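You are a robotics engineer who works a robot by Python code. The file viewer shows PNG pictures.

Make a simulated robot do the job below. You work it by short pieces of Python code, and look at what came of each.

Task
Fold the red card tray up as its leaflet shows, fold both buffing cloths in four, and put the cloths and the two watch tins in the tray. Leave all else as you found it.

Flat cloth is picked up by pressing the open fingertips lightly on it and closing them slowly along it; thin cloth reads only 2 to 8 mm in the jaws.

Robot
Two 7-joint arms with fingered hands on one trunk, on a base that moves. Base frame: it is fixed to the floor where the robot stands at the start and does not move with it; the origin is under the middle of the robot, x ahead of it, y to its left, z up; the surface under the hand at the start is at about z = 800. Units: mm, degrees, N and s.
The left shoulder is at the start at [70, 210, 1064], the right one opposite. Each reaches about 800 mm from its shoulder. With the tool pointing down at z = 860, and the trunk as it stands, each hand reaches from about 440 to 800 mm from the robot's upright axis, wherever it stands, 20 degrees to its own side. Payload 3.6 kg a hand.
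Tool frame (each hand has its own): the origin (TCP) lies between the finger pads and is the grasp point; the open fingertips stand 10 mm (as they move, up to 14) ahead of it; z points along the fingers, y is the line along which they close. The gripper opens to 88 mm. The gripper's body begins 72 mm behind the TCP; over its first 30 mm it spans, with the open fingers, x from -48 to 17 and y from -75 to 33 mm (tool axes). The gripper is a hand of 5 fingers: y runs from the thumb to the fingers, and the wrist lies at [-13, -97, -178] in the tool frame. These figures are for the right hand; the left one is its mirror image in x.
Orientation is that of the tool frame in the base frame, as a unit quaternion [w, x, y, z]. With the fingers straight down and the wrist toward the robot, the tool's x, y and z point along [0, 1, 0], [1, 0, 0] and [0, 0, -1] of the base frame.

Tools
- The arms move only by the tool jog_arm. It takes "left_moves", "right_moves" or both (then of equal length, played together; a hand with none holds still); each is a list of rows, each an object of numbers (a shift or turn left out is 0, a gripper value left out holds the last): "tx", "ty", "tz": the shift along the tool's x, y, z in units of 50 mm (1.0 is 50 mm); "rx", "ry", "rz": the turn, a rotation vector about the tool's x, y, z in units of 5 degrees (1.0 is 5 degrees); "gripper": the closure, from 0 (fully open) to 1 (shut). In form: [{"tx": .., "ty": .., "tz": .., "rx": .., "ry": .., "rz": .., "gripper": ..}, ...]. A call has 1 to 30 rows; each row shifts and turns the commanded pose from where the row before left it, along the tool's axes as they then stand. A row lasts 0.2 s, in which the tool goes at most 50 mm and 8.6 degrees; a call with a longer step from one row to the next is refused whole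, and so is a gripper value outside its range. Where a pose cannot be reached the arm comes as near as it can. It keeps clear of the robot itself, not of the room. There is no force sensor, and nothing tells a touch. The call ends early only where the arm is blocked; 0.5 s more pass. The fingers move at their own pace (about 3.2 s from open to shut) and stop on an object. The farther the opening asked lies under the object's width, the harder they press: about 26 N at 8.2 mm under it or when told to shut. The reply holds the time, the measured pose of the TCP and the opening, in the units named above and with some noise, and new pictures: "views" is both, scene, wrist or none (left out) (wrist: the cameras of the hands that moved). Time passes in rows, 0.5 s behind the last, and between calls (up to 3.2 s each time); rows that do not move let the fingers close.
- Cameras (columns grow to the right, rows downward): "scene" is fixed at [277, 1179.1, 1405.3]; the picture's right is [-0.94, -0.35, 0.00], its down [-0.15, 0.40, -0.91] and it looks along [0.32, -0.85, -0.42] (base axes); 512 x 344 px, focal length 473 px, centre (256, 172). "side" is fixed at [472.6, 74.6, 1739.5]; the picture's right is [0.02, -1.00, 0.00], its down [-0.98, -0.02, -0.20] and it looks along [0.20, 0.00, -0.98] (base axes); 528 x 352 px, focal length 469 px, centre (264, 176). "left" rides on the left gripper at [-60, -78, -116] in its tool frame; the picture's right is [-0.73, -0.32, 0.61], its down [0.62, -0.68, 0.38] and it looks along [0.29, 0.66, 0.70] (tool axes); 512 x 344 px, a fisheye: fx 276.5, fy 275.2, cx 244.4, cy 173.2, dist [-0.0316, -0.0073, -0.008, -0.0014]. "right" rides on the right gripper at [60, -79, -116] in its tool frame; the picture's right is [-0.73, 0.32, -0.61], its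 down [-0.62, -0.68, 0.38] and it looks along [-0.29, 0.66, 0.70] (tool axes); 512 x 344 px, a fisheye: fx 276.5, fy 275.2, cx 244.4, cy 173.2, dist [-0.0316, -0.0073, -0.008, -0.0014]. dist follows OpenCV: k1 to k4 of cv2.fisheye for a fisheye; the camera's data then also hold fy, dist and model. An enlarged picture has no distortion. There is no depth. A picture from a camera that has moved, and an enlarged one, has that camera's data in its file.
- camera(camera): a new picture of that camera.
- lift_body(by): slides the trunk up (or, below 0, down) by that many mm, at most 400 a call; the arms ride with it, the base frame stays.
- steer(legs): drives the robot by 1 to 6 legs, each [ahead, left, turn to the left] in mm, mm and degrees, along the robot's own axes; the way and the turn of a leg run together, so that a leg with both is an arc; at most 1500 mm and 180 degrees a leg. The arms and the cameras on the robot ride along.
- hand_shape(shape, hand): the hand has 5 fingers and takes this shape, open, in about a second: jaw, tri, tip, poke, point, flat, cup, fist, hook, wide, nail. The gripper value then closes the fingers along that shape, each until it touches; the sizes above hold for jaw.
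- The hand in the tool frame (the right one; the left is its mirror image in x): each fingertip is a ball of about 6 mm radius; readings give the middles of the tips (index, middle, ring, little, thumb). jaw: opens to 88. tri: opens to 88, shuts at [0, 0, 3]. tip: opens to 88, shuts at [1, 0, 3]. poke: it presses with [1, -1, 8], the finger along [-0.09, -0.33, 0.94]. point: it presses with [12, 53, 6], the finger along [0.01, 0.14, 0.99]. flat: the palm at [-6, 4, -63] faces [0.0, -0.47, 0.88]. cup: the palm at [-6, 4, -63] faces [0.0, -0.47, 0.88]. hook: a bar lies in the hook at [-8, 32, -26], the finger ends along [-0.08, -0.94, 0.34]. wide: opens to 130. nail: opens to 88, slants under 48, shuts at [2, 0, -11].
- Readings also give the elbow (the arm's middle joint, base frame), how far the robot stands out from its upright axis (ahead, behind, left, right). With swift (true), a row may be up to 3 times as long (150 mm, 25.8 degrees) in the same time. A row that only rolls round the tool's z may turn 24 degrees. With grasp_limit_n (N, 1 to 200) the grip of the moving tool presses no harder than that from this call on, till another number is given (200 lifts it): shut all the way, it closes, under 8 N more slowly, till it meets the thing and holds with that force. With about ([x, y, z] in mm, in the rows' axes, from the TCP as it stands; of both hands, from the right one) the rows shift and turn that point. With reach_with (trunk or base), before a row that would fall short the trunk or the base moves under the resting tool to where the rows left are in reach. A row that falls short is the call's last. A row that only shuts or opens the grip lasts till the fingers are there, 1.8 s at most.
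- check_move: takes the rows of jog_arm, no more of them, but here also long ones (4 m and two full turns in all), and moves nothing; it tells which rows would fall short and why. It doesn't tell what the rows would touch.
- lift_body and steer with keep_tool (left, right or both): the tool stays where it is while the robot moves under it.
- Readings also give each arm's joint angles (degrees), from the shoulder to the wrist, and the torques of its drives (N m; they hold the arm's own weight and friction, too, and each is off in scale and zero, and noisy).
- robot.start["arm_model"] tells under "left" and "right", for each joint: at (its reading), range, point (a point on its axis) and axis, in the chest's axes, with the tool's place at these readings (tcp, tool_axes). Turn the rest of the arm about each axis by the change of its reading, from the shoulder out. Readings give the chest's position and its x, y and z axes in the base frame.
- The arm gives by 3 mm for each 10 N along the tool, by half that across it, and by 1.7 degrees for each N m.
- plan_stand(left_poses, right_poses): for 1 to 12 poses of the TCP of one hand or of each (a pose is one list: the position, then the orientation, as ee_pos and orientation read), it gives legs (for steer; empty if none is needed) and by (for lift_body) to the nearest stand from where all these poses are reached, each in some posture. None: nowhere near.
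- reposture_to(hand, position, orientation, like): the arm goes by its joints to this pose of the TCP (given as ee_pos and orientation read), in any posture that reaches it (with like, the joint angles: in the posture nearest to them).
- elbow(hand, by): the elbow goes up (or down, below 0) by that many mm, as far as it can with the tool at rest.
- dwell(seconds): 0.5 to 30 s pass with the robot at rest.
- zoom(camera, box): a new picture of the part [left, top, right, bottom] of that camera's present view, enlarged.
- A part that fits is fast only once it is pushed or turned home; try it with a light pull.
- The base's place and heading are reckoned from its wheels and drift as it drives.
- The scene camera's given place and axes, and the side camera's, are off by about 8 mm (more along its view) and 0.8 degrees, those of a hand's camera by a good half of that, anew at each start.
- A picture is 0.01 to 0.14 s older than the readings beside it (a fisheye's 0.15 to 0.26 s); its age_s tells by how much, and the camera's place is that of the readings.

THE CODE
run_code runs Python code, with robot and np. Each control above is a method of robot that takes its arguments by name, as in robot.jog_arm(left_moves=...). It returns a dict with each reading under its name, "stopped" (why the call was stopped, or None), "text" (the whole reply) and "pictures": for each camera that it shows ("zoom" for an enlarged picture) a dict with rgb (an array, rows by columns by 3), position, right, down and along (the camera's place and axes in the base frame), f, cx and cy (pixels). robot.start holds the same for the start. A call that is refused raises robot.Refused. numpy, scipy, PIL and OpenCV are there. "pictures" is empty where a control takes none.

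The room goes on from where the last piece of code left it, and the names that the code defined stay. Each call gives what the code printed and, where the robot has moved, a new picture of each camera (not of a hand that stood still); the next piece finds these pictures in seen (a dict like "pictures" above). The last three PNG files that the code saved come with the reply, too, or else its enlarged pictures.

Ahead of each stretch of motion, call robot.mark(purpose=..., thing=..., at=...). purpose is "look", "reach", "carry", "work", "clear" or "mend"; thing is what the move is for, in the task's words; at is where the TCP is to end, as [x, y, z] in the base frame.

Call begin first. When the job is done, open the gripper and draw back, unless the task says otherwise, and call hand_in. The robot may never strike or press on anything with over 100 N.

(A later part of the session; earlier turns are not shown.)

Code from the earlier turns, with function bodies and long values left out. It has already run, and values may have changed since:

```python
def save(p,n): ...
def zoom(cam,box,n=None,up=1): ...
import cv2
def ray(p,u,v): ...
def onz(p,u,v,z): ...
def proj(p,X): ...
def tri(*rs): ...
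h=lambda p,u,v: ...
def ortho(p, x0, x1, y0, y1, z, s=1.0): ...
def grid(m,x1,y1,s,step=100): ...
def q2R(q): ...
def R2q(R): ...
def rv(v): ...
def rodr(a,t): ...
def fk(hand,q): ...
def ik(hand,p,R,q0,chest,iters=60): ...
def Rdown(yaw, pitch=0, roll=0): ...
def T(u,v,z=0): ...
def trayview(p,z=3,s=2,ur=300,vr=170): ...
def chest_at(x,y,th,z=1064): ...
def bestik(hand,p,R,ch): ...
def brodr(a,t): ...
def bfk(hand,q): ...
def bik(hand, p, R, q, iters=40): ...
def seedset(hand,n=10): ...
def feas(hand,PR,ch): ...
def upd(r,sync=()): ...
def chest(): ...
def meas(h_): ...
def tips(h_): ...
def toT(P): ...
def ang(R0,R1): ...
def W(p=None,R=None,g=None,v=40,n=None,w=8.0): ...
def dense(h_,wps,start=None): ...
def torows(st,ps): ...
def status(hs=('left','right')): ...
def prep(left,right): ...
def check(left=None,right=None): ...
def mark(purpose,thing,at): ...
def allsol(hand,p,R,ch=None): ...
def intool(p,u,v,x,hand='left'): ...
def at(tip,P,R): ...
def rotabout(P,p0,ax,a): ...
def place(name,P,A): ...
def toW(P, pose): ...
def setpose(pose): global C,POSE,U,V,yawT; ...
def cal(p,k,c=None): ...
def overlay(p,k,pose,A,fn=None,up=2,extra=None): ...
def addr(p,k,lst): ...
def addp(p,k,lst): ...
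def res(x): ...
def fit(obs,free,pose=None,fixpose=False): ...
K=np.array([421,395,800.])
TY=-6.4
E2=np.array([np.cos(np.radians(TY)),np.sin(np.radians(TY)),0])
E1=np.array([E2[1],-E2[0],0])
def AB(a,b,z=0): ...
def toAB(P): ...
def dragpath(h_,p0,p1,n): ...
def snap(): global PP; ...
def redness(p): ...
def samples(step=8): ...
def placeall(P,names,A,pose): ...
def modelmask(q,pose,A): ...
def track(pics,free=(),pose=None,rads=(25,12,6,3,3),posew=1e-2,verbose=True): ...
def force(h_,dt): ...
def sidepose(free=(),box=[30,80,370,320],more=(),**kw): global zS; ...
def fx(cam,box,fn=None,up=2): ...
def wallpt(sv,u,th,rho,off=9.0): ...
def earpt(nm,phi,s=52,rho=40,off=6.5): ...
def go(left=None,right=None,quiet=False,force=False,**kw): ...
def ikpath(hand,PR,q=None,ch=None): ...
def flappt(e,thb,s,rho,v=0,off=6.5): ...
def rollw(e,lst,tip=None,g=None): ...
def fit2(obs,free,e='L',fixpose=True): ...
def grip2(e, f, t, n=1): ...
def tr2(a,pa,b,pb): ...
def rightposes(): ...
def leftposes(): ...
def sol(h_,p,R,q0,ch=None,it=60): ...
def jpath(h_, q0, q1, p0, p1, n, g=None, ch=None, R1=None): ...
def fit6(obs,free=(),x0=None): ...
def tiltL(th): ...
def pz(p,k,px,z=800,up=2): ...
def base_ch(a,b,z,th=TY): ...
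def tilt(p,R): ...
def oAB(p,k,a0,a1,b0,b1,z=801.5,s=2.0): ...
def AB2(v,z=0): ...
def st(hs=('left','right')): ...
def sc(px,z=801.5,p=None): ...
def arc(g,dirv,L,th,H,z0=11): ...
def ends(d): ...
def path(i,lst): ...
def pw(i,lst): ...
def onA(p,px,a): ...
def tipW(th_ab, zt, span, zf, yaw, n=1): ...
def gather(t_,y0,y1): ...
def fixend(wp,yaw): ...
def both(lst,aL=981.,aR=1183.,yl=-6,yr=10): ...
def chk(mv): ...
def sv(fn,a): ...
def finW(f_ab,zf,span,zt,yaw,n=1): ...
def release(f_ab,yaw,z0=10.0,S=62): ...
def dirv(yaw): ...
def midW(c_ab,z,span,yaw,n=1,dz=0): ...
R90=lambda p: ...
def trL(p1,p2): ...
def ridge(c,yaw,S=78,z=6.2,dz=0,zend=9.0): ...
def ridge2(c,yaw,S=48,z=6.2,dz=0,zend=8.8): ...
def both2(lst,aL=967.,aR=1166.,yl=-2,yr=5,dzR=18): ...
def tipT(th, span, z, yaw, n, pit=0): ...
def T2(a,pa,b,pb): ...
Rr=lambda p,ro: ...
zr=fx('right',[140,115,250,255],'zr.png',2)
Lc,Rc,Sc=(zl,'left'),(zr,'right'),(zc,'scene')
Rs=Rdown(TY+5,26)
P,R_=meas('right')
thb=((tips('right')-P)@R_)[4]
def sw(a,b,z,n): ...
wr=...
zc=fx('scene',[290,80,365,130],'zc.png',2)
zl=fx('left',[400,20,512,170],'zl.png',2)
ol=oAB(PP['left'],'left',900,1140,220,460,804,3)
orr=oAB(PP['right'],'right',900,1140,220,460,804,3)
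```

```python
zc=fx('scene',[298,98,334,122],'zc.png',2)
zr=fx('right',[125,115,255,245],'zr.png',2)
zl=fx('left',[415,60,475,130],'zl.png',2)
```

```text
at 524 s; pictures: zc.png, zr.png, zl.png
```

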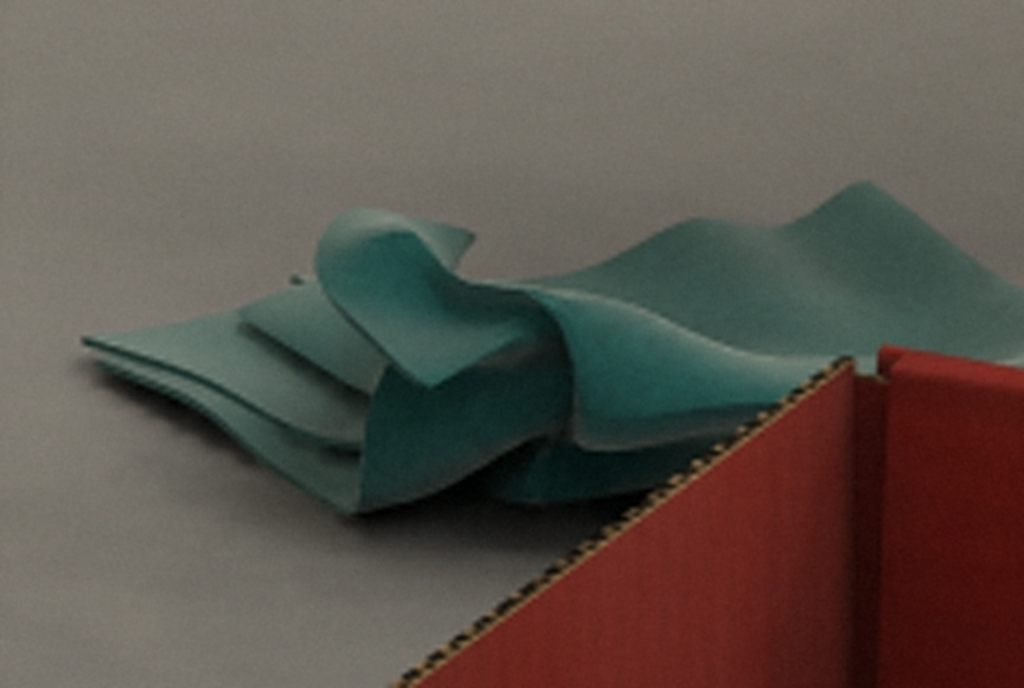

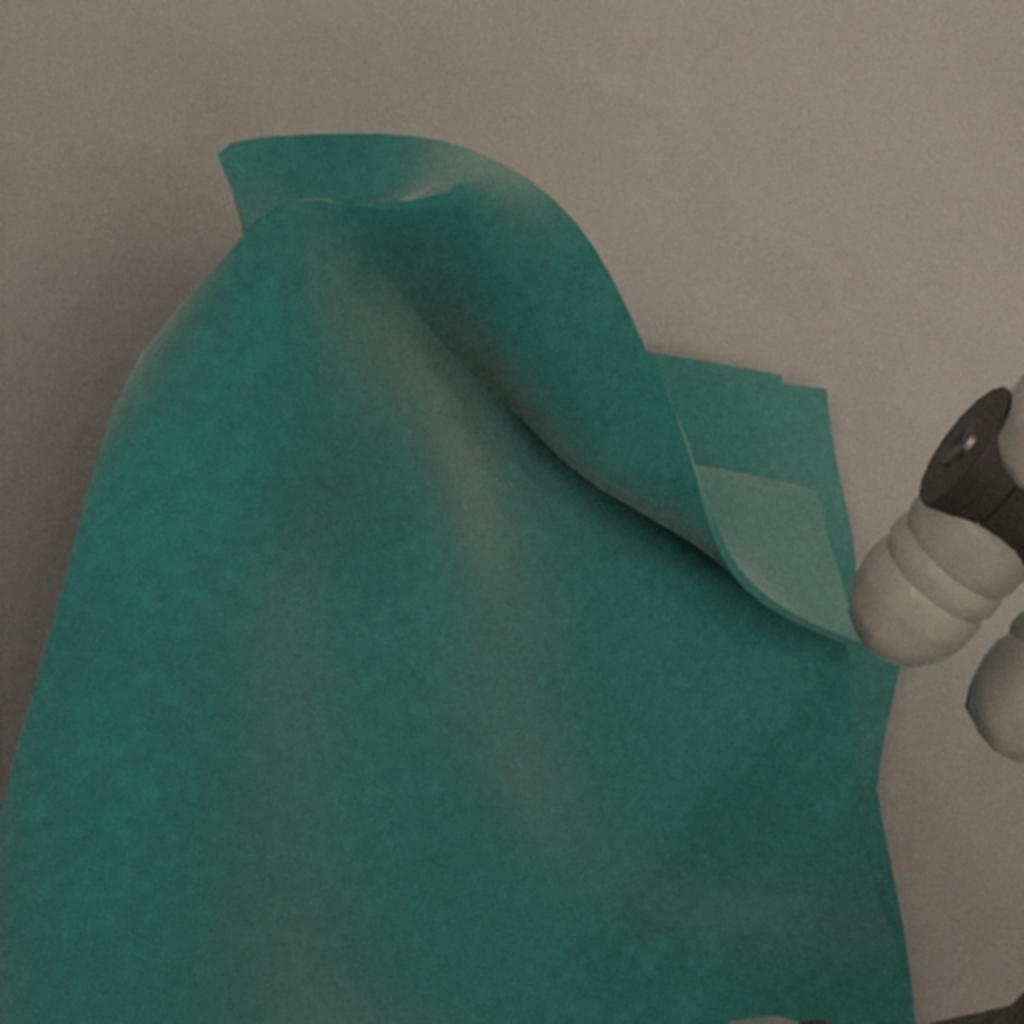

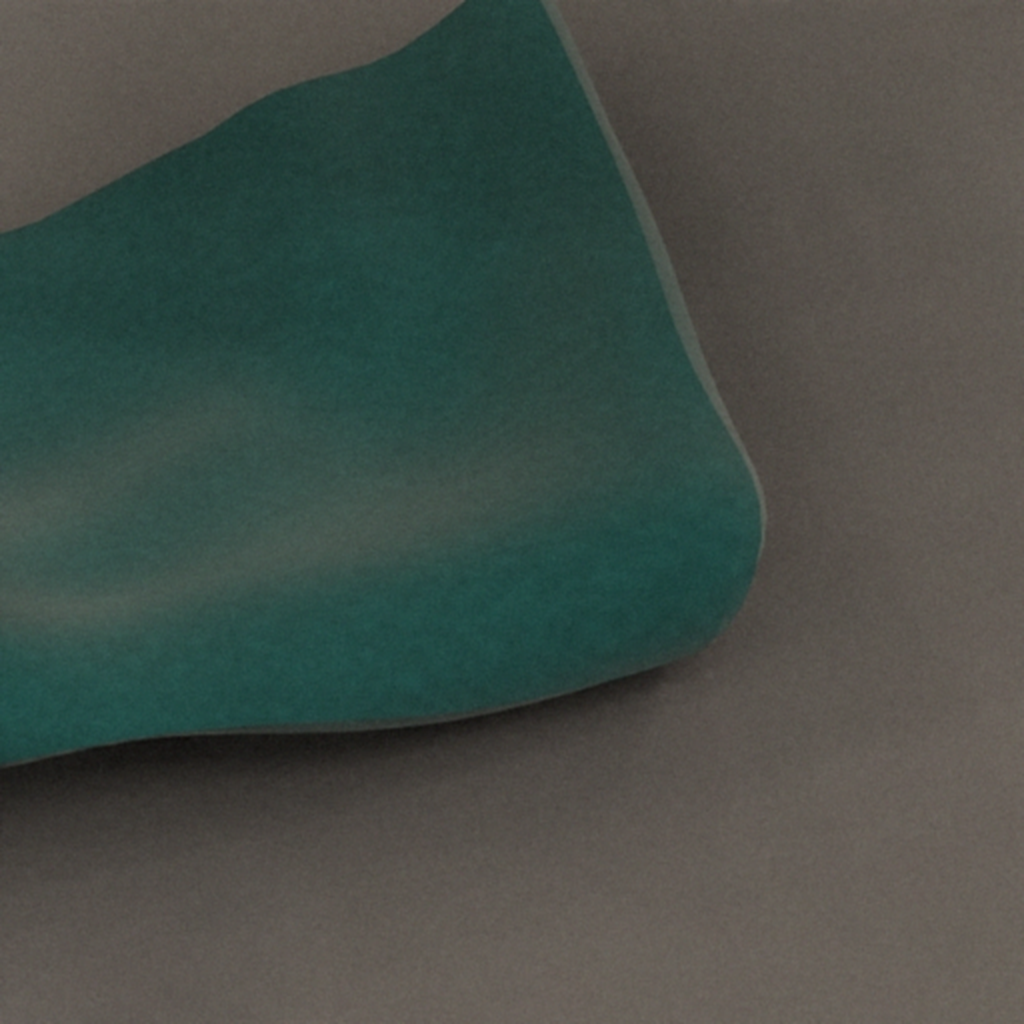

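```python
Rc,Sc=(zr,'right'),(zc,'scene')
F=np.array([1018.,302.]); e1=np.array([np.cos(np.radians(39)),np.sin(np.radians(39))]); e2=np.array([-e1[1],e1[0]])
def stz(X): X=np.array(X); return np.r_[(X[:2]-F)@e1,(X[:2]-F)@e2,X[2]].round(0)
for nm,p1,p2 in [('kink',(305,200),(545,292)),('tip',(222,155),(430,386)),('crest',(470,165),(375,212)),('flap corner',(865,642),(473,234)),('flap fold end',(815,488),(240,318)),('bottom corner',(826,388),(84,341)),('spine bulge',(140,358),(578,435))]:
    X,e=T2(Rc,p1,Sc,p2); print(nm,X,e,stz(X))
def ST(s,t): return F+s*e1+t*e2
```

```text
kink [959.0, 376.0, 40.0] 0.7 [ 1. 95. 40.]
tip [945.0, 385.0, 27.0] 2.5 [ -4. 110.  27.]
crest [964.0, 401.0, 44.0] 3.3 [ 20. 111.  44.]
flap corner [1046.0, 419.0, 19.0] 0.4 [95. 73. 19.]
flap fold end [1026.0, 445.0, 6.0] 2.0 [ 96. 106.   6.]
bottom corner [1016.0, 465.0, 1.0] 2.5 [101. 128.   1.]
spine bulge [959.0, 366.0, 18.0] 4.2 [-6. 87. 18.]
at 524 s; pictures: none, as the robot has not moved
```

```python
Rp=Rdown(TY+39,25); thb=np.array([0,-10,2.5])
def pw(z,n,g=None): return W(at(thb,AB(*ST(58,22),z),Rp),Rp,g=g,n=n)
Rl=Rdown(TY-51,0,-15)
def lw(t,z,n,g=None): return W(at(np.array([0,-1.3,3.]),AB(*ST(44,t),z+1.0),Rl),Rl,g=g,n=n)
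wr=[pw(32,6,0.92),pw(7.5,3)]
wl=[lw(80,75,9,0.455),lw(64,36,2),lw(62,12.5,2),lw(100,11.5,5),lw(145,10.5,5),lw(150,40,2),W(AB(880,420,110),Rdown(TY-40,0),n=4)]
print(chk(dict(left=wl,right=wr)))
print([toAB(w['p']).round(0) for w in wl+wr])
```

```text
29 rows: left hand would fall short: row 23 (row 23: the arm is stretched; short by 4.0 mm and 0.0 degrees; another posture of the arm reaches the last pose; w
[array([1002.,  393.,   79.]), array([1012.,  381.,   40.]), array([1014.,  379.,   16.]), array([990., 409.,  15.]), array([961., 444.,  14.]), array([958., 448.,  44.]), array([880., 420., 110.]), array([1044.,  362.,   38.]), array([1044.,  362.,   14.])]
at 524 s; pictures: scene, side
```

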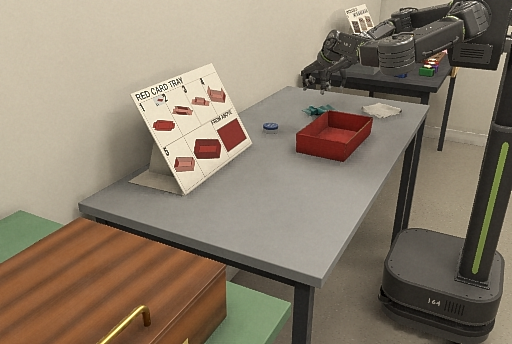

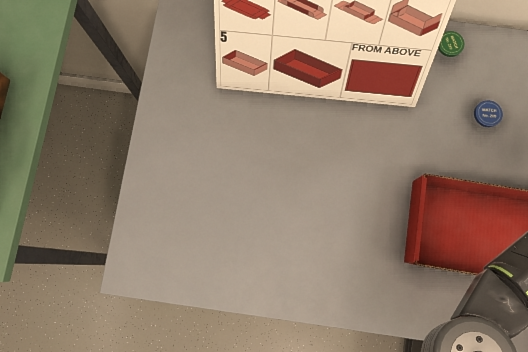

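```python
def lw(t,z,n,ro,g=None):
    Rl=Rdown(TY-51,0,ro); return W(at(np.array([0,-1.3,3.]),AB(*ST(44,t),z+1.0),Rl),Rl,g=g,n=n)
wl=[lw(80,75,9,-15,0.455),lw(64,36,2,-15),lw(62,12.5,2,-15),lw(100,11.5,5,-6),lw(145,10.5,5,4),lw(150,40,2,4),W(AB(890,410,100),Rdown(TY-40,0),n=4)]
t=chk(dict(left=wl,right=wr)); print(t)
if 'every row' in t:
    mark('work','teal buffing cloth',wl[4]['p'])
    go(left=wl,right=wr,quiet=True); st()
    snap()
    zc=fx('scene',[290,90,344,126],'zc.png',2)
    zr=fx('right',[100,100,330,300],'zr.png',2)
    ol=oAB(PP['left'],'left',900,1140,260,500,804,3); orr=oAB(PP['right'],'right',900,1140,260,500,804,3)
    sv('o.png',np.hstack([ol,orr]))
```

```text
29 rows: every row is in reach
left AB [890.3 410.3  99.1] dev [ 0.3 -0.3 -0.9] w 47.7 tips [[909.7, 432.8, 96.0], [882.6, 412.7, 138.3], [870.0, 419.0, 146.3], [871.1, 386.3, 97.6]]
right AB [1043.6  362.    16.7] dev [0.2 0.6 2.7] w 8.7 tips [[1034.5, 366.3, 17.2], [1044.9, 374.8, 17.1], [1056.3, 382.8, 20.6], [1049.3, 354.9, 10.4]]
at 531 s; pictures: scene, right, left, side, zc.png, zr.png, o.png
```

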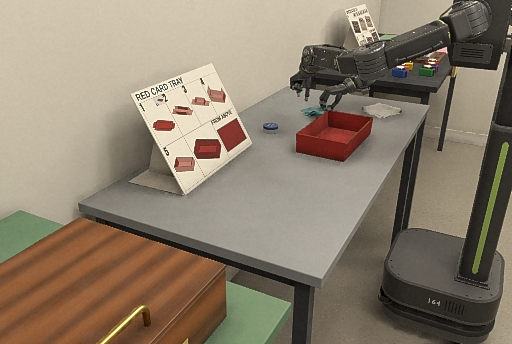

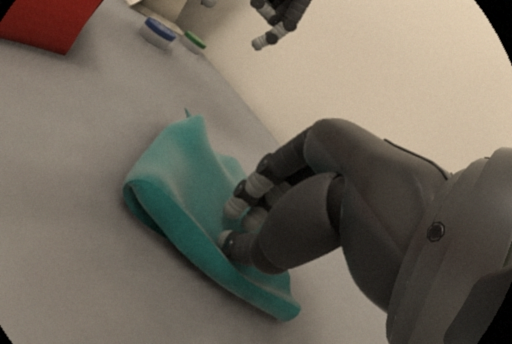

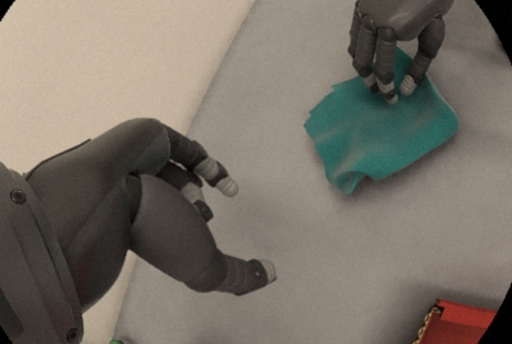

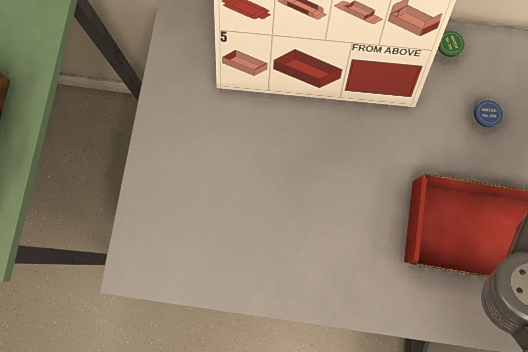

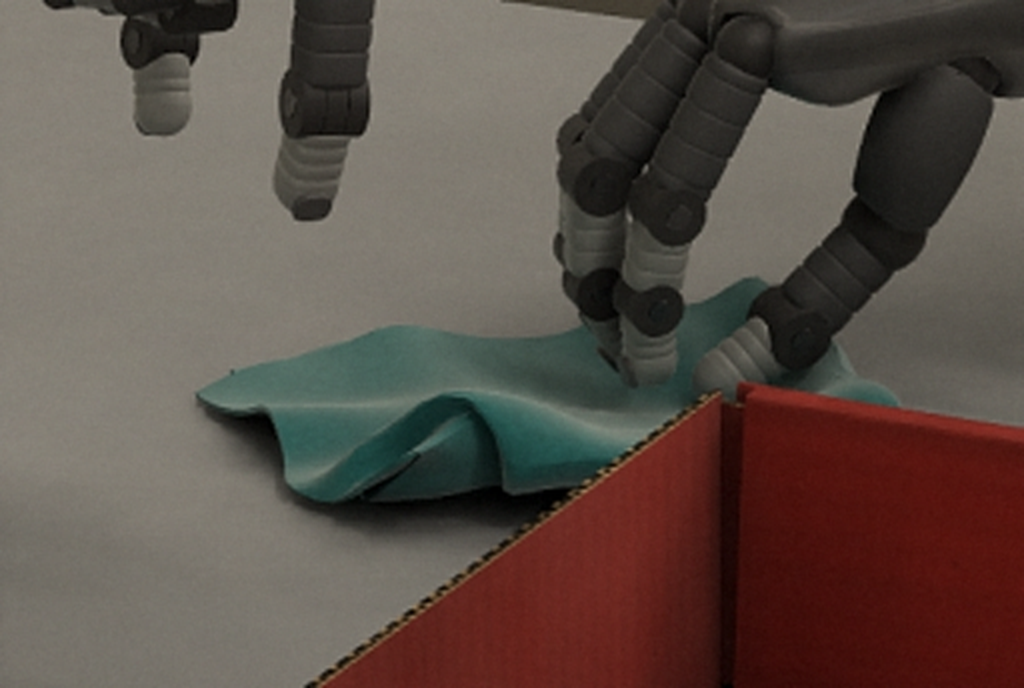

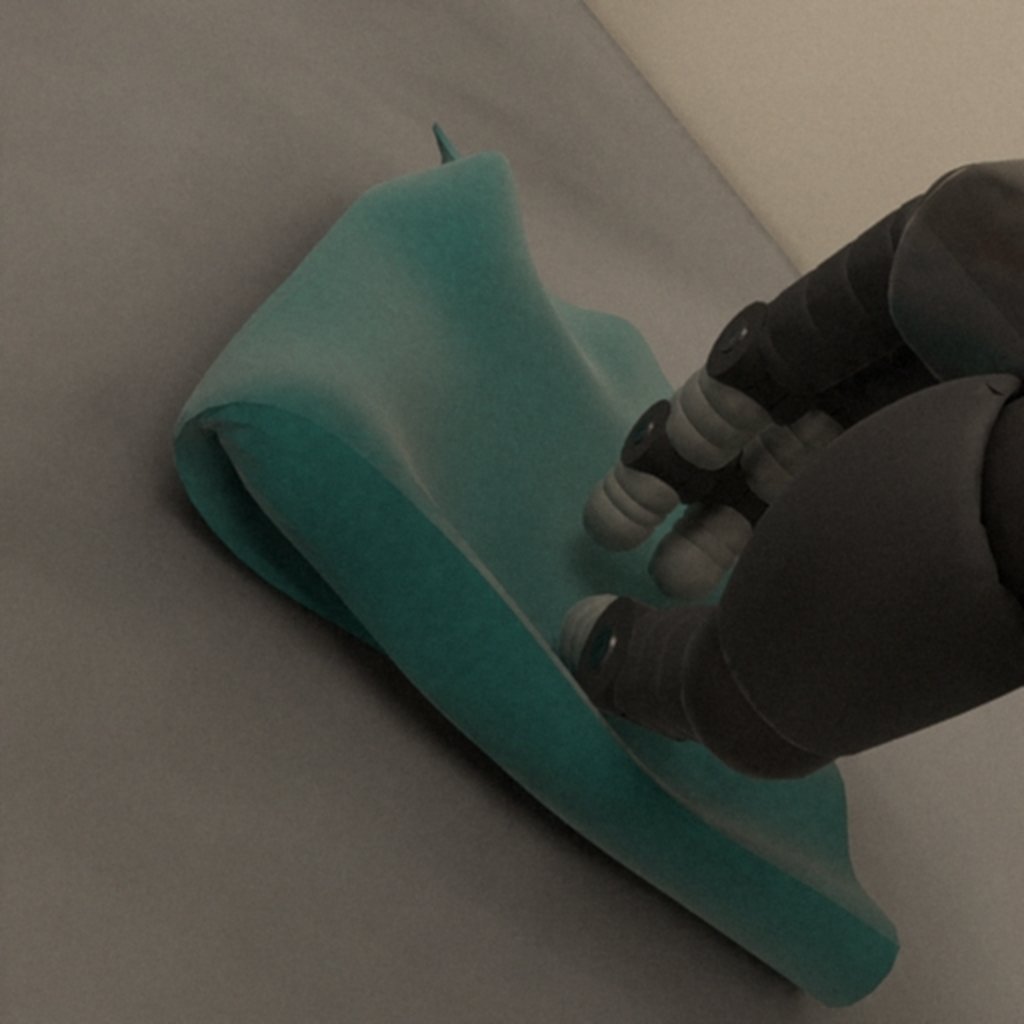

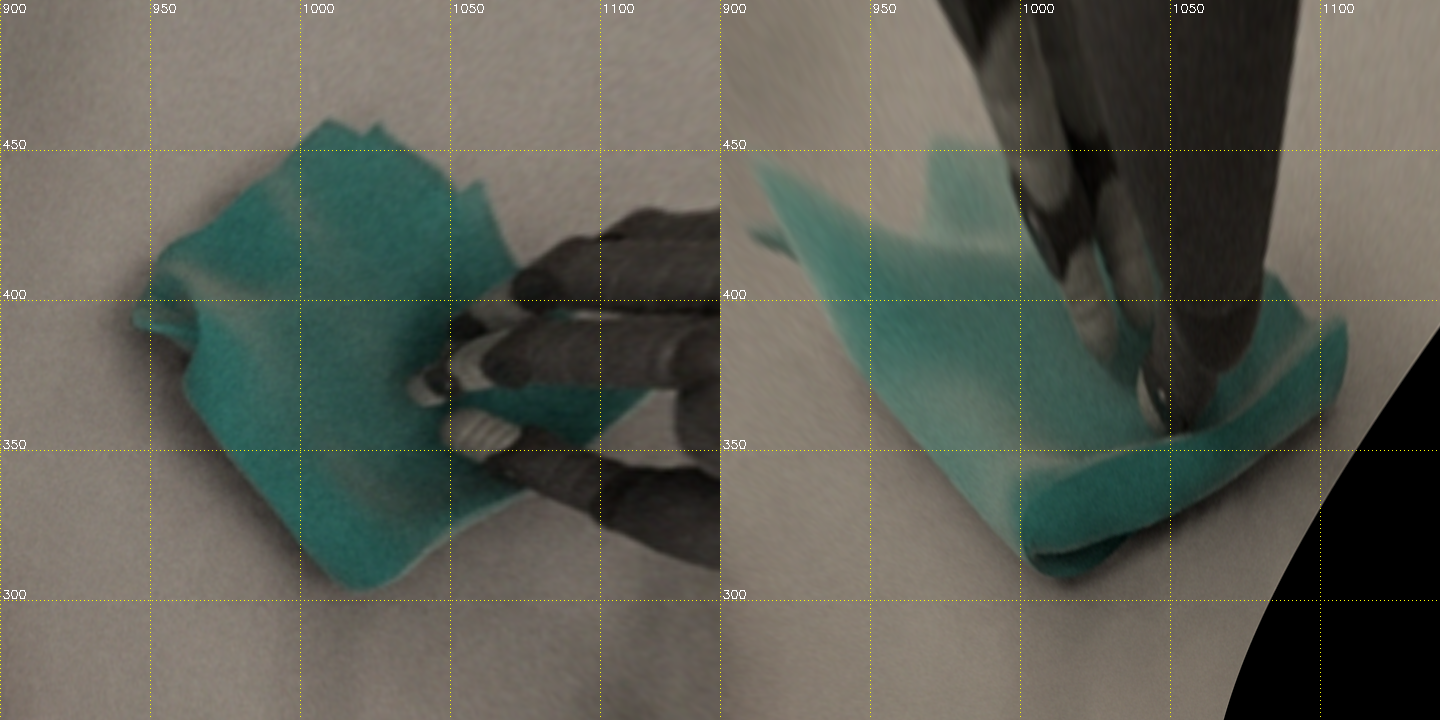

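```python
mark('clear','teal buffing cloth',AB(*ST(95,20),85))
go(right=[pw(30,2),W(AB(*ST(100,25),85),Rdown(TY+39,0),g=0.62,n=4)],quiet=True); st(('right',))
snap()
zc=fx('scene',[294,96,336,124],'zc.png',2)
zl=fx('left',[290,40,470,210],'zl.png',2)
def oST(p,k,z=804,s=4,lim=(-30,160,-30,160)):
    q=cal(p,k); S_,T_=np.meshgrid(np.arange(lim[0],lim[1],1/s),np.arange(lim[3],lim[2],-1/s))
    ab=F+S_.reshape(-1,1)*e1+T_.reshape(-1,1)*e2
    P=K+ab[:,:1]*E1+ab[:,1:]*E2; P[:,2]=z
    uv=proj(q,P).astype(np.float32); uv[((P-q['position'])@q['along'])<5]=-99
    m=cv2.remap(np.ascontiguousarray(p['rgb']),uv[:,0].reshape(S_.shape)-.5,uv[:,1].reshape(S_.shape)-.5,cv2.INTER_CUBIC)
    m=np.clip(m*1.5,0,255).astype(np.uint8)
    for a in range(0,lim[1],25):
        c=int((a-lim[0])*s); m[::6,c]=(255,255,0); cv2.putText(m,str(a),(c+2,12),0,0.4,(255,255,255),1)
    for b in range(0,lim[3],25):
        r=int((lim[3]-b)*s); m[r,::6]=(255,255,0); cv2.putText(m,str(b),(2,r-2),0,0.4,(255,255,255),1)
    return m
sv('o.png',np.hstack([oST(PP['left'],'left'),oST(PP['right'],'right')]))
```

```text
right AB [1079.3  384.6   84.3] dev [ 0.3  0.7 -0.7] w 32.5 tips [[1060.1, 398.8, 81.3], [1072.9, 409.0, 81.1], [1082.9, 416.1, 84.7], [1093.5, 366.8, 81.0]]
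at 533 s; pictures: scene, right, side, zc.png, zl.png, o.png
```

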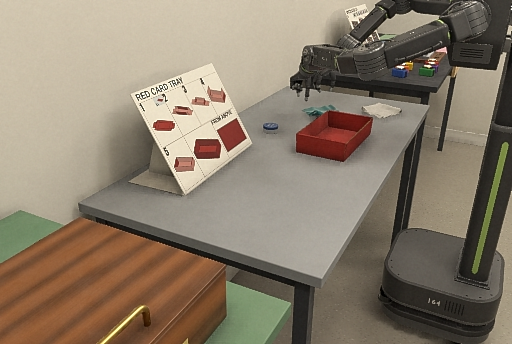

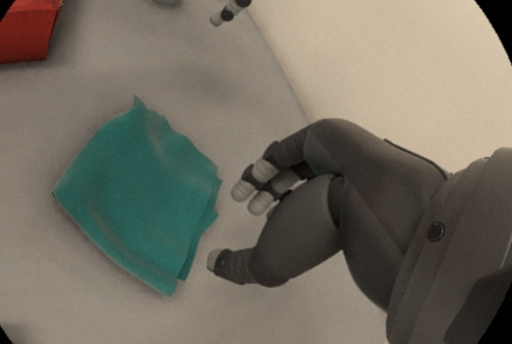

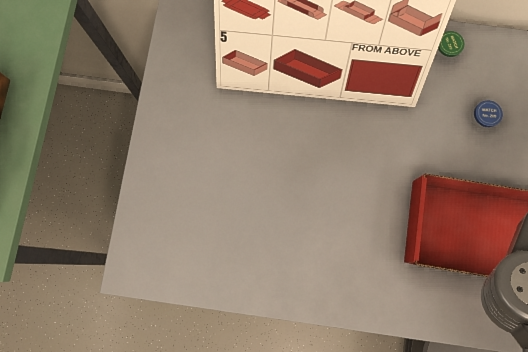

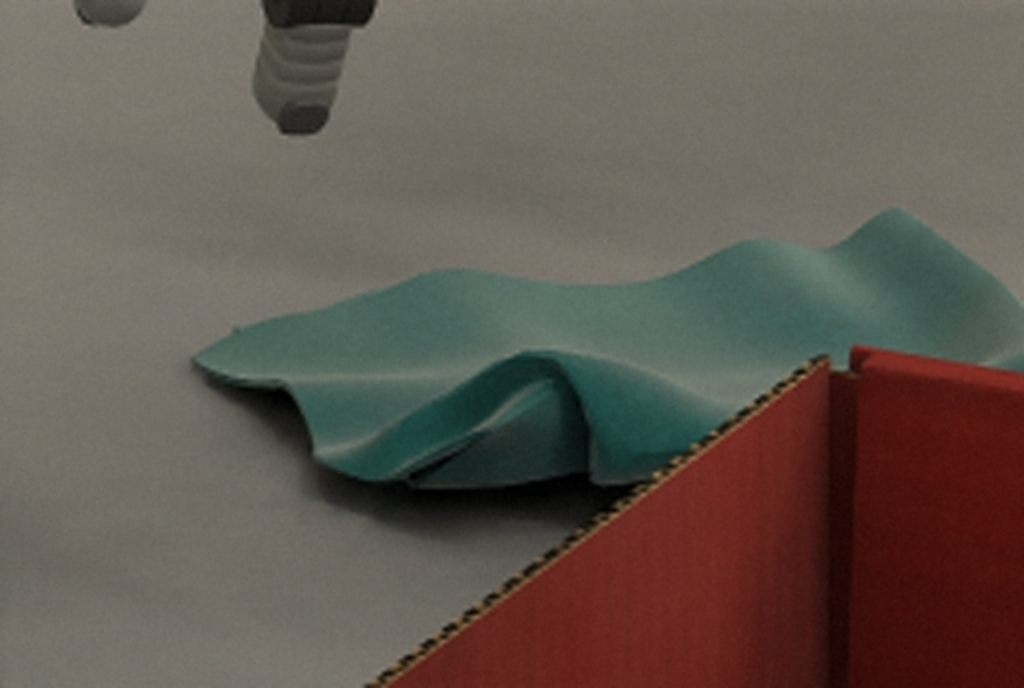

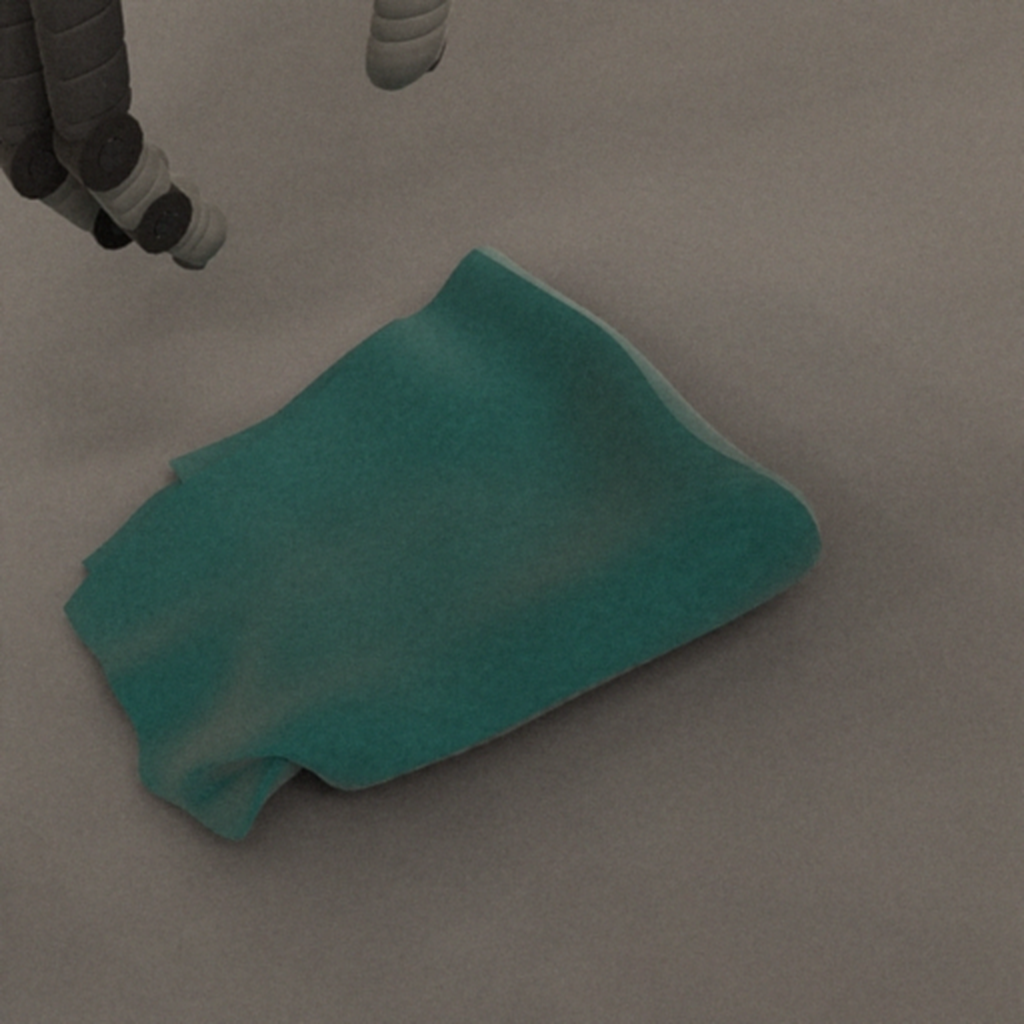

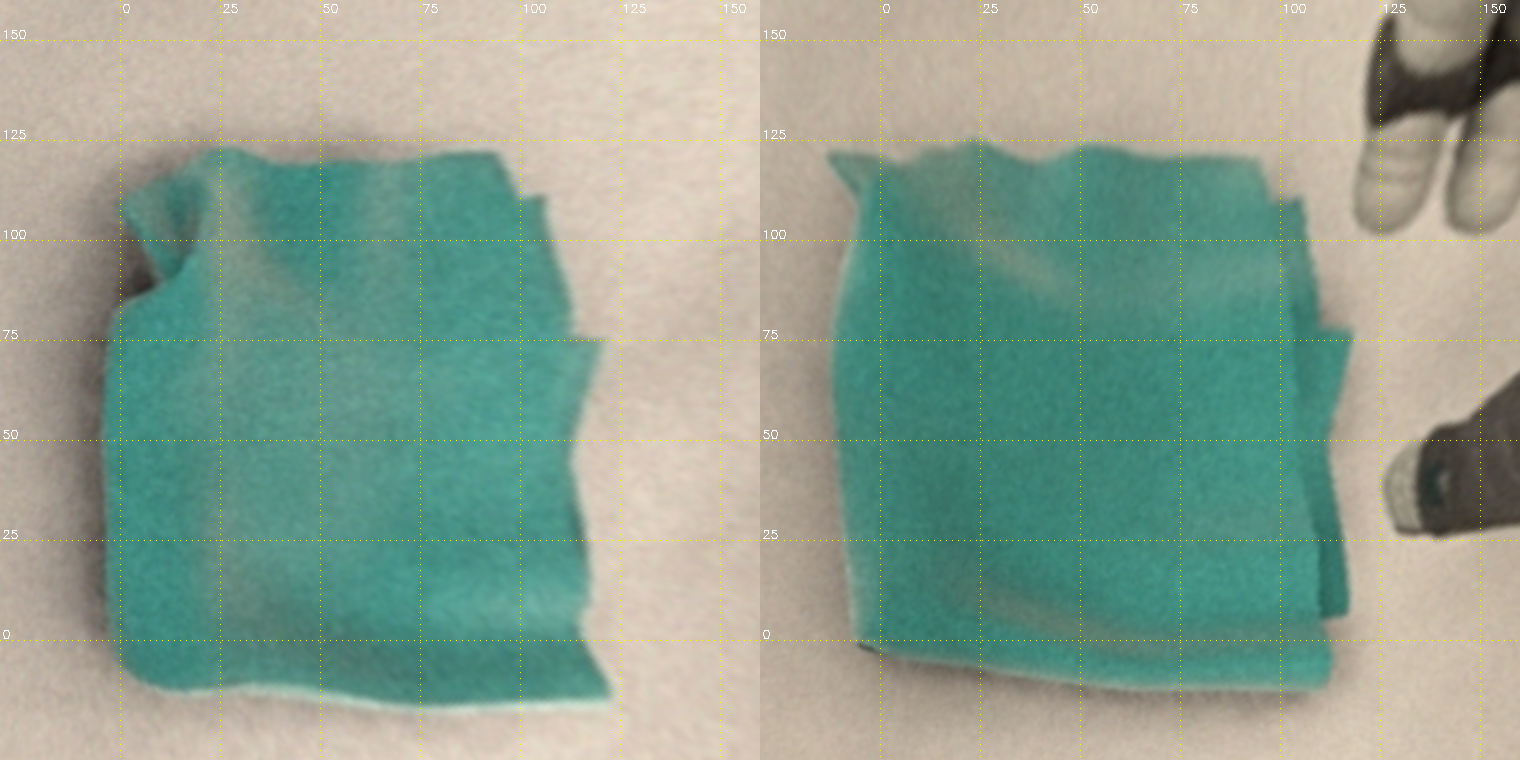

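```python
Rs=Rdown(TY+39,-15); P,R_=meas('right'); idx=((tips('right')-P)@R_)[0]; print(idx)
def sw(s,t,z,n): return W(at(idx,AB(*ST(s,t),z+0.3),Rs),Rs,n=n)
wr=[sw(86,12,34,3),sw(86,10,13.8,2),sw(86,-4,12.5,3),sw(85,-18,12.0,3),W(n=1),sw(85,-18,40,2),W(AB(*ST(100,15),90),Rdown(TY+39,0),n=3)]
print(chk(dict(right=wr)))
mark('work','teal buffing cloth',wr[3]['p'])
go(right=wr,quiet=True); st(('right',))
snap()
zc=fx('scene',[294,96,336,124],'zc.png',2)
zl=fx('left',[290,40,470,210],'zl.png',2)
sv('o.png',np.hstack([oST(PP['left'],'left',lim=(-30,160,-45,145)),oST(PP['right'],'right',lim=(-30,160,-45,145))]))
```

```text
[ 6.  23.1  3. ]
17 rows: every row is in reach
right AB [1085.8  376.1   89.1] dev [-0.5  0.5 -0.9] w 32.5 tips [[1066.7, 390.3, 86.0], [1079.5, 400.5, 85.8], [1089.6, 407.6, 89.4], [1100.7, 356.8, 86.4]]
at 537 s; pictures: scene, right, side, zc.png, zl.png, o.png
```

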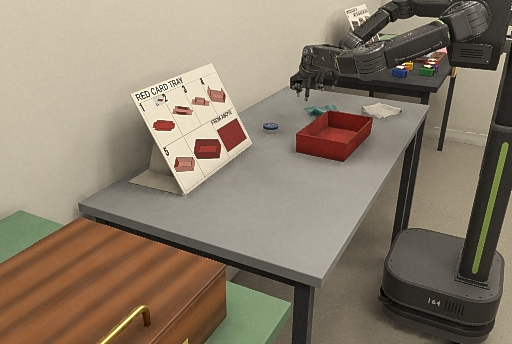

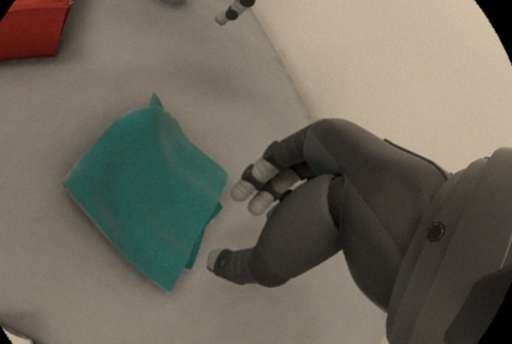

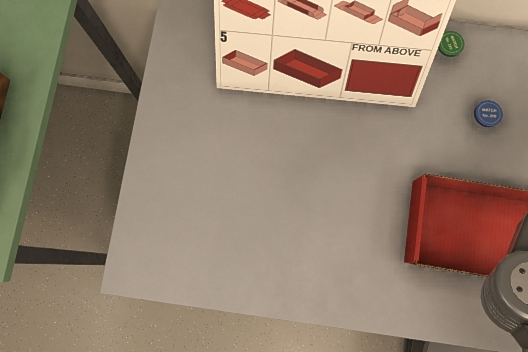

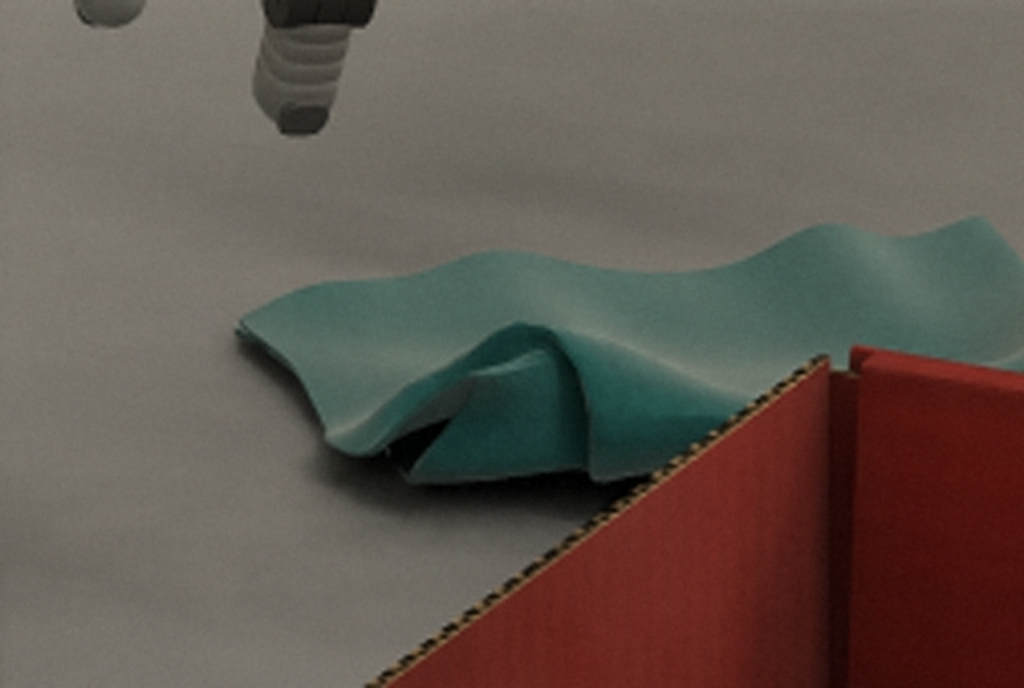

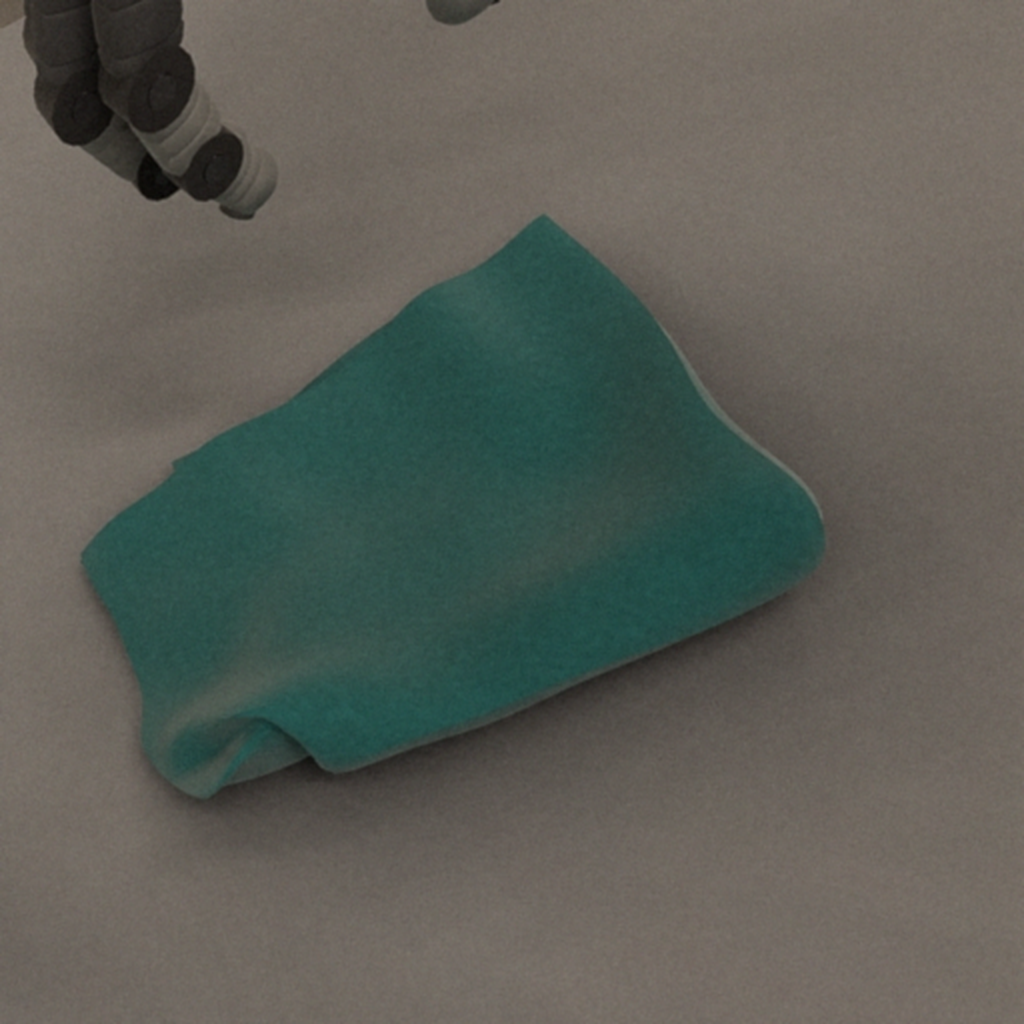

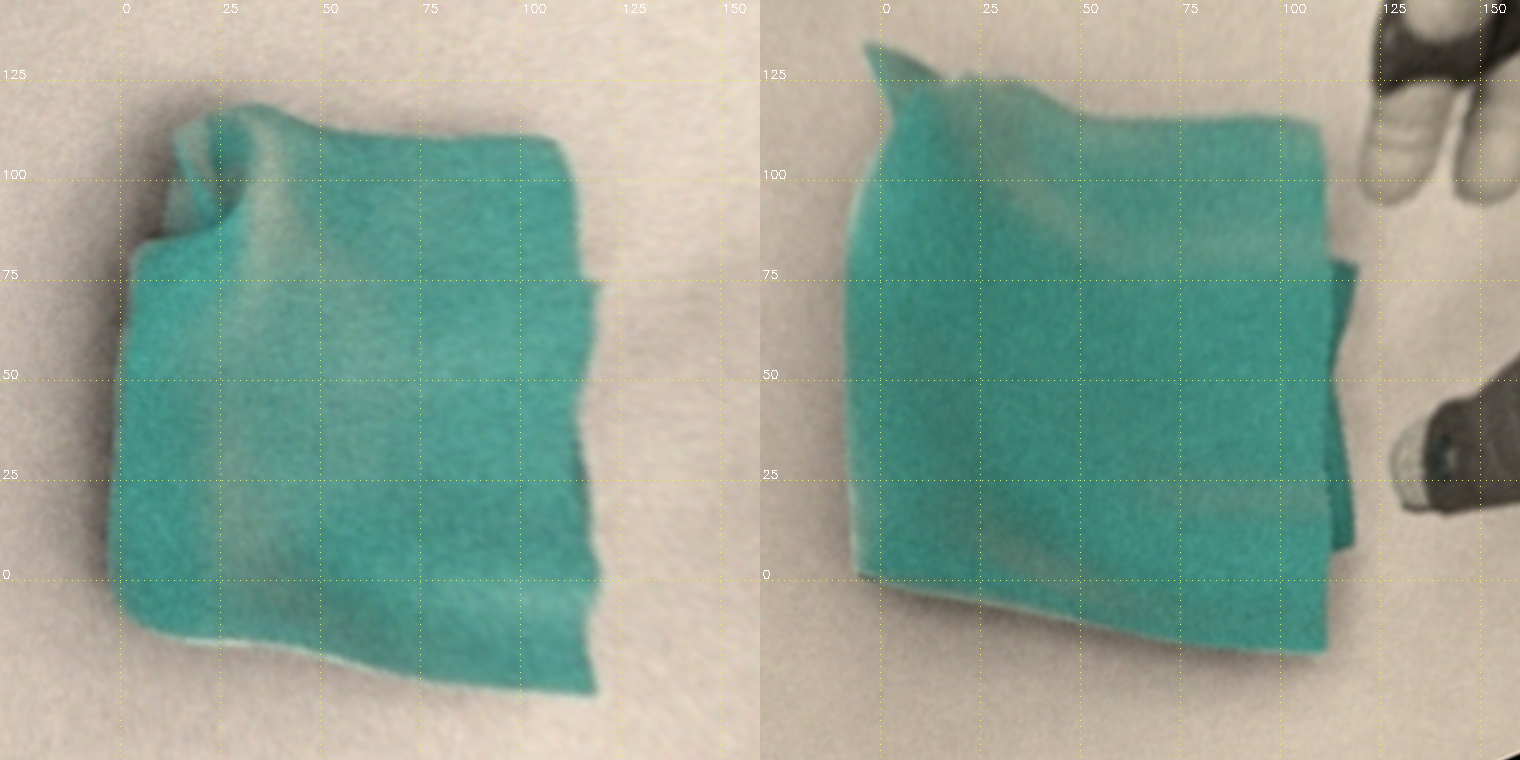

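```python
cream=(1150,160); teal=tuple(ST(56,48))
PRr=[(AB(*cream,11),Rdown(TY+68,1)),(AB(*cream,130),Rdown(TY+68,1)),(AB(790,208,130),Rdown(TY+90,0)),(AB(790,208,20),Rdown(TY+90,0)),(AB(790,208,20),Rdown(TY+0,0)),(AB(721,464,15),Rdown(TY+30,0))]
PLl=[(AB(*teal,11),Rdown(TY-51,1)),(AB(*teal,130),Rdown(TY-51,1)),(AB(760,208,130),Rdown(TY-90,0)),(AB(760,208,20),Rdown(TY-90,0)),(AB(760,208,20),Rdown(TY,0)),(AB(721,464,15),Rdown(TY,0)),(AB(638,608,16),Rdown(TY,20)),(AB(640,208,18),Rdown(TY-10,0))]
print(teal)
for bs in [(1035,-204,1217),(1035,-260,1217),(960,-204,1217),(960,-260,1217),(900,-204,1217),(900,-260,1217),(820,-204,1217),(820,-180,1140)]:
    ch=base_ch(*bs)
    print(bs,'R',feas('right',PRr,ch)[0].round(0),'L',feas('left',PLl,ch)[0].round(0))
```

```text
(np.float64(1031.3127950711983), np.float64(374.54494804872553))
(1035, -204, 1217) R [  24.   10.   14.   11.  -23. -176.] L [ 39.  33.  25.  35.  21.  40. -96.  35.]
(1035, -260, 1217) R [  28.   21.   10.    3.  -29. -202.] L [  33.   36.   22.   30.   29.  -12. -150.   45.]
(960, -204, 1217) R [  26.   12.   29.   26.    4. -105.] L [ 32.  33.  31.  42.  14.  35. -63.  26.]
(960, -260, 1217) R [  29.   23.   25.   21.    7. -154.] L [  19.   30.   29.   37.   18.   19. -117.   36.]
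(900, -204, 1217) R [ 30.  16.  31.  30.   9. -63.] L [ 20.  27.  28.  40.   5.  32. -52.  22.]
(900, -260, 1217) R [  29.   25.   29.   29.   14. -115.] L [ -23.   18.   34.   41.   10.   22. -108.   32.]
(820, -204, 1217) R [ 31.  24.  29.  29.  10. -20.] L [-11.  10.  29.  37.   7.  31. -48.  19.]
(820, -180, 1140) R [26. 10. 26. 29. 12. 19.] L [12. 15. 20. 26.  8. 19. 27.  5.]
at 537 s; pictures: none, as the robot has not moved
```

```python
c3=np.array([1151.,160.]); y3=68
w0=midW(c3,58,74,y3,8)
full=[w0,midW(c3,9,74,y3,3),W(AB(*c3,60),n=2),W(AB(1100,175,135),Rdown(TY+75,0),n=3),W(AB(810,205,135),Rdown(TY+90,0),n=8),W(AB(803,205,22),n=4)]
print(chk(dict(right=full)))
mark('reach','cream buffing cloth',w0['p'])
go(right=[w0],quiet=True); st(('right',))
snap()
sv('o.png',oAB(PP['right'],'right',1030,1270,50,280,804,3.5))
zc=fx('scene',[350,85,420,135],'zc.png',2)
```

```text
28 rows: every row is in reach
right AB [1150.1  159.4   59.7] dev [-0.5  1.  -0.5] w 62.9 tips [[1114.2, 168.8, 56.9], [1119.4, 182.3, 57.1], [1123.2, 194.2, 59.6], [1185.1, 146.2, 56.7]]
at 539 s; pictures: scene, right, side, o.png, zc.png
```

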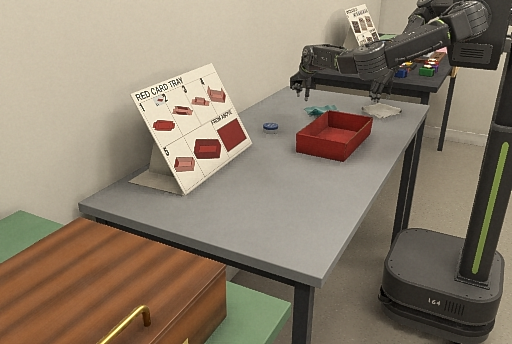

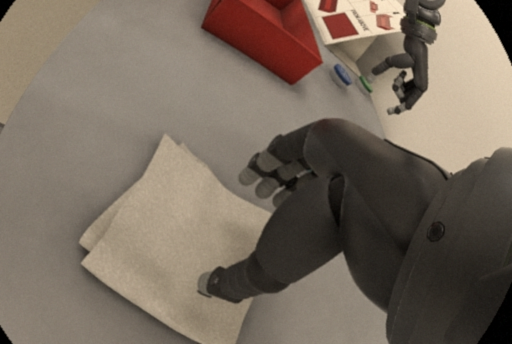

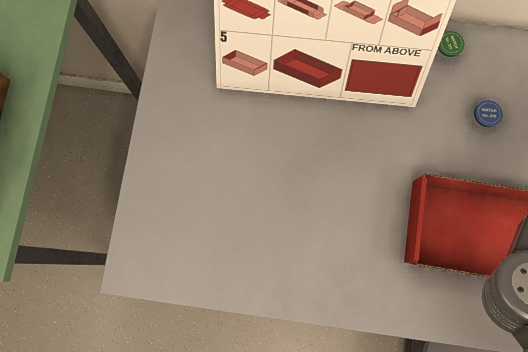

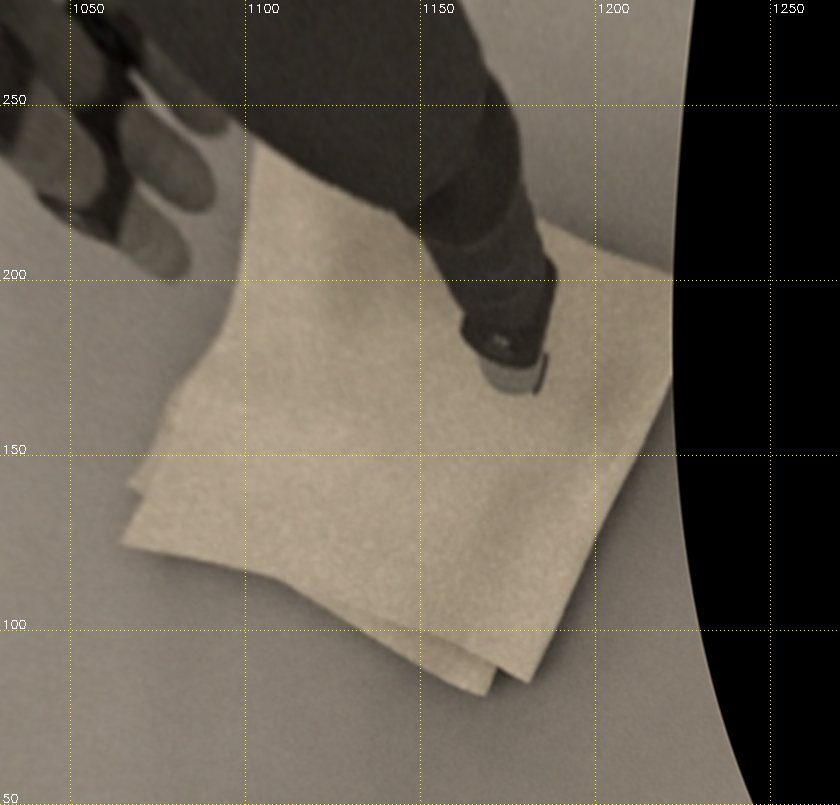

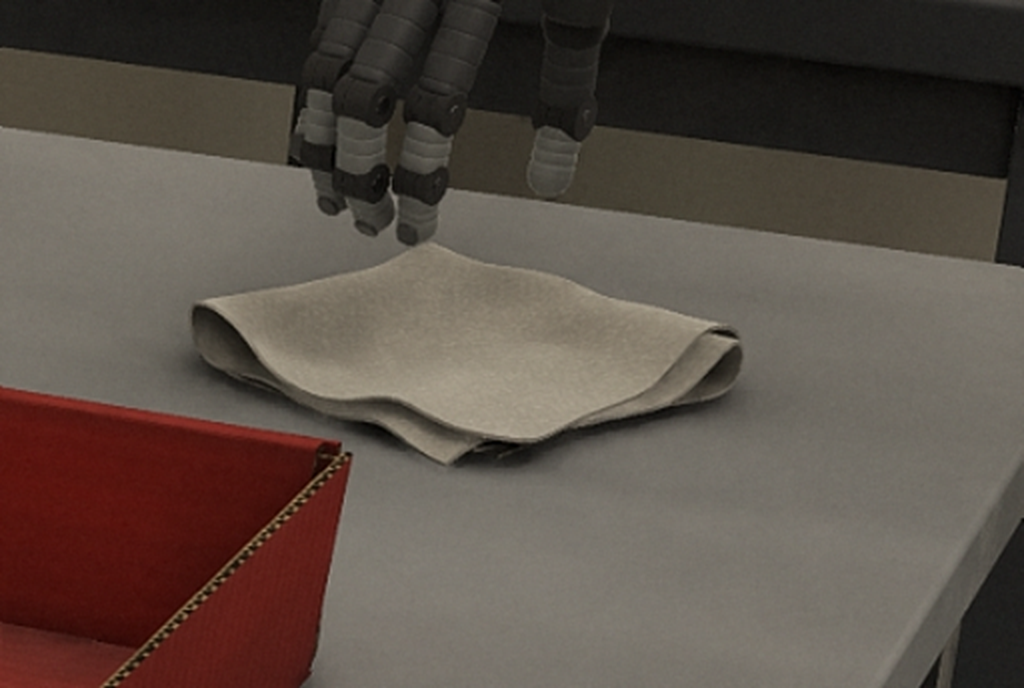

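```python
c3=np.array([1149.,161.]); y3=66
mark('reach','cream buffing cloth',AB(*c3,11))
go(right=[midW(c3,22,72,y3,2),midW(c3,8.3,72,y3,3),midW(c3,8.3,46,y3,6),midW(c3,8.6,26,y3,5)],quiet=True); st(('right',))
snap()
zc=fx('scene',[350,85,420,135],'zc.png',2)
zr=fx('right',[60,110,350,344],'zr.png',2)
```

```text
right AB [1147.4  160.3   13. ] dev [-0.5  1.8  2.2] w 13.3 tips [[1133.8, 160.6, 10.2], [1137.8, 174.6, 10.6], [1147.7, 187.0, 12.9], [1149.3, 156.5, 14.0]]
at 544 s; pictures: scene, right, side, zc.png, zr.png
```

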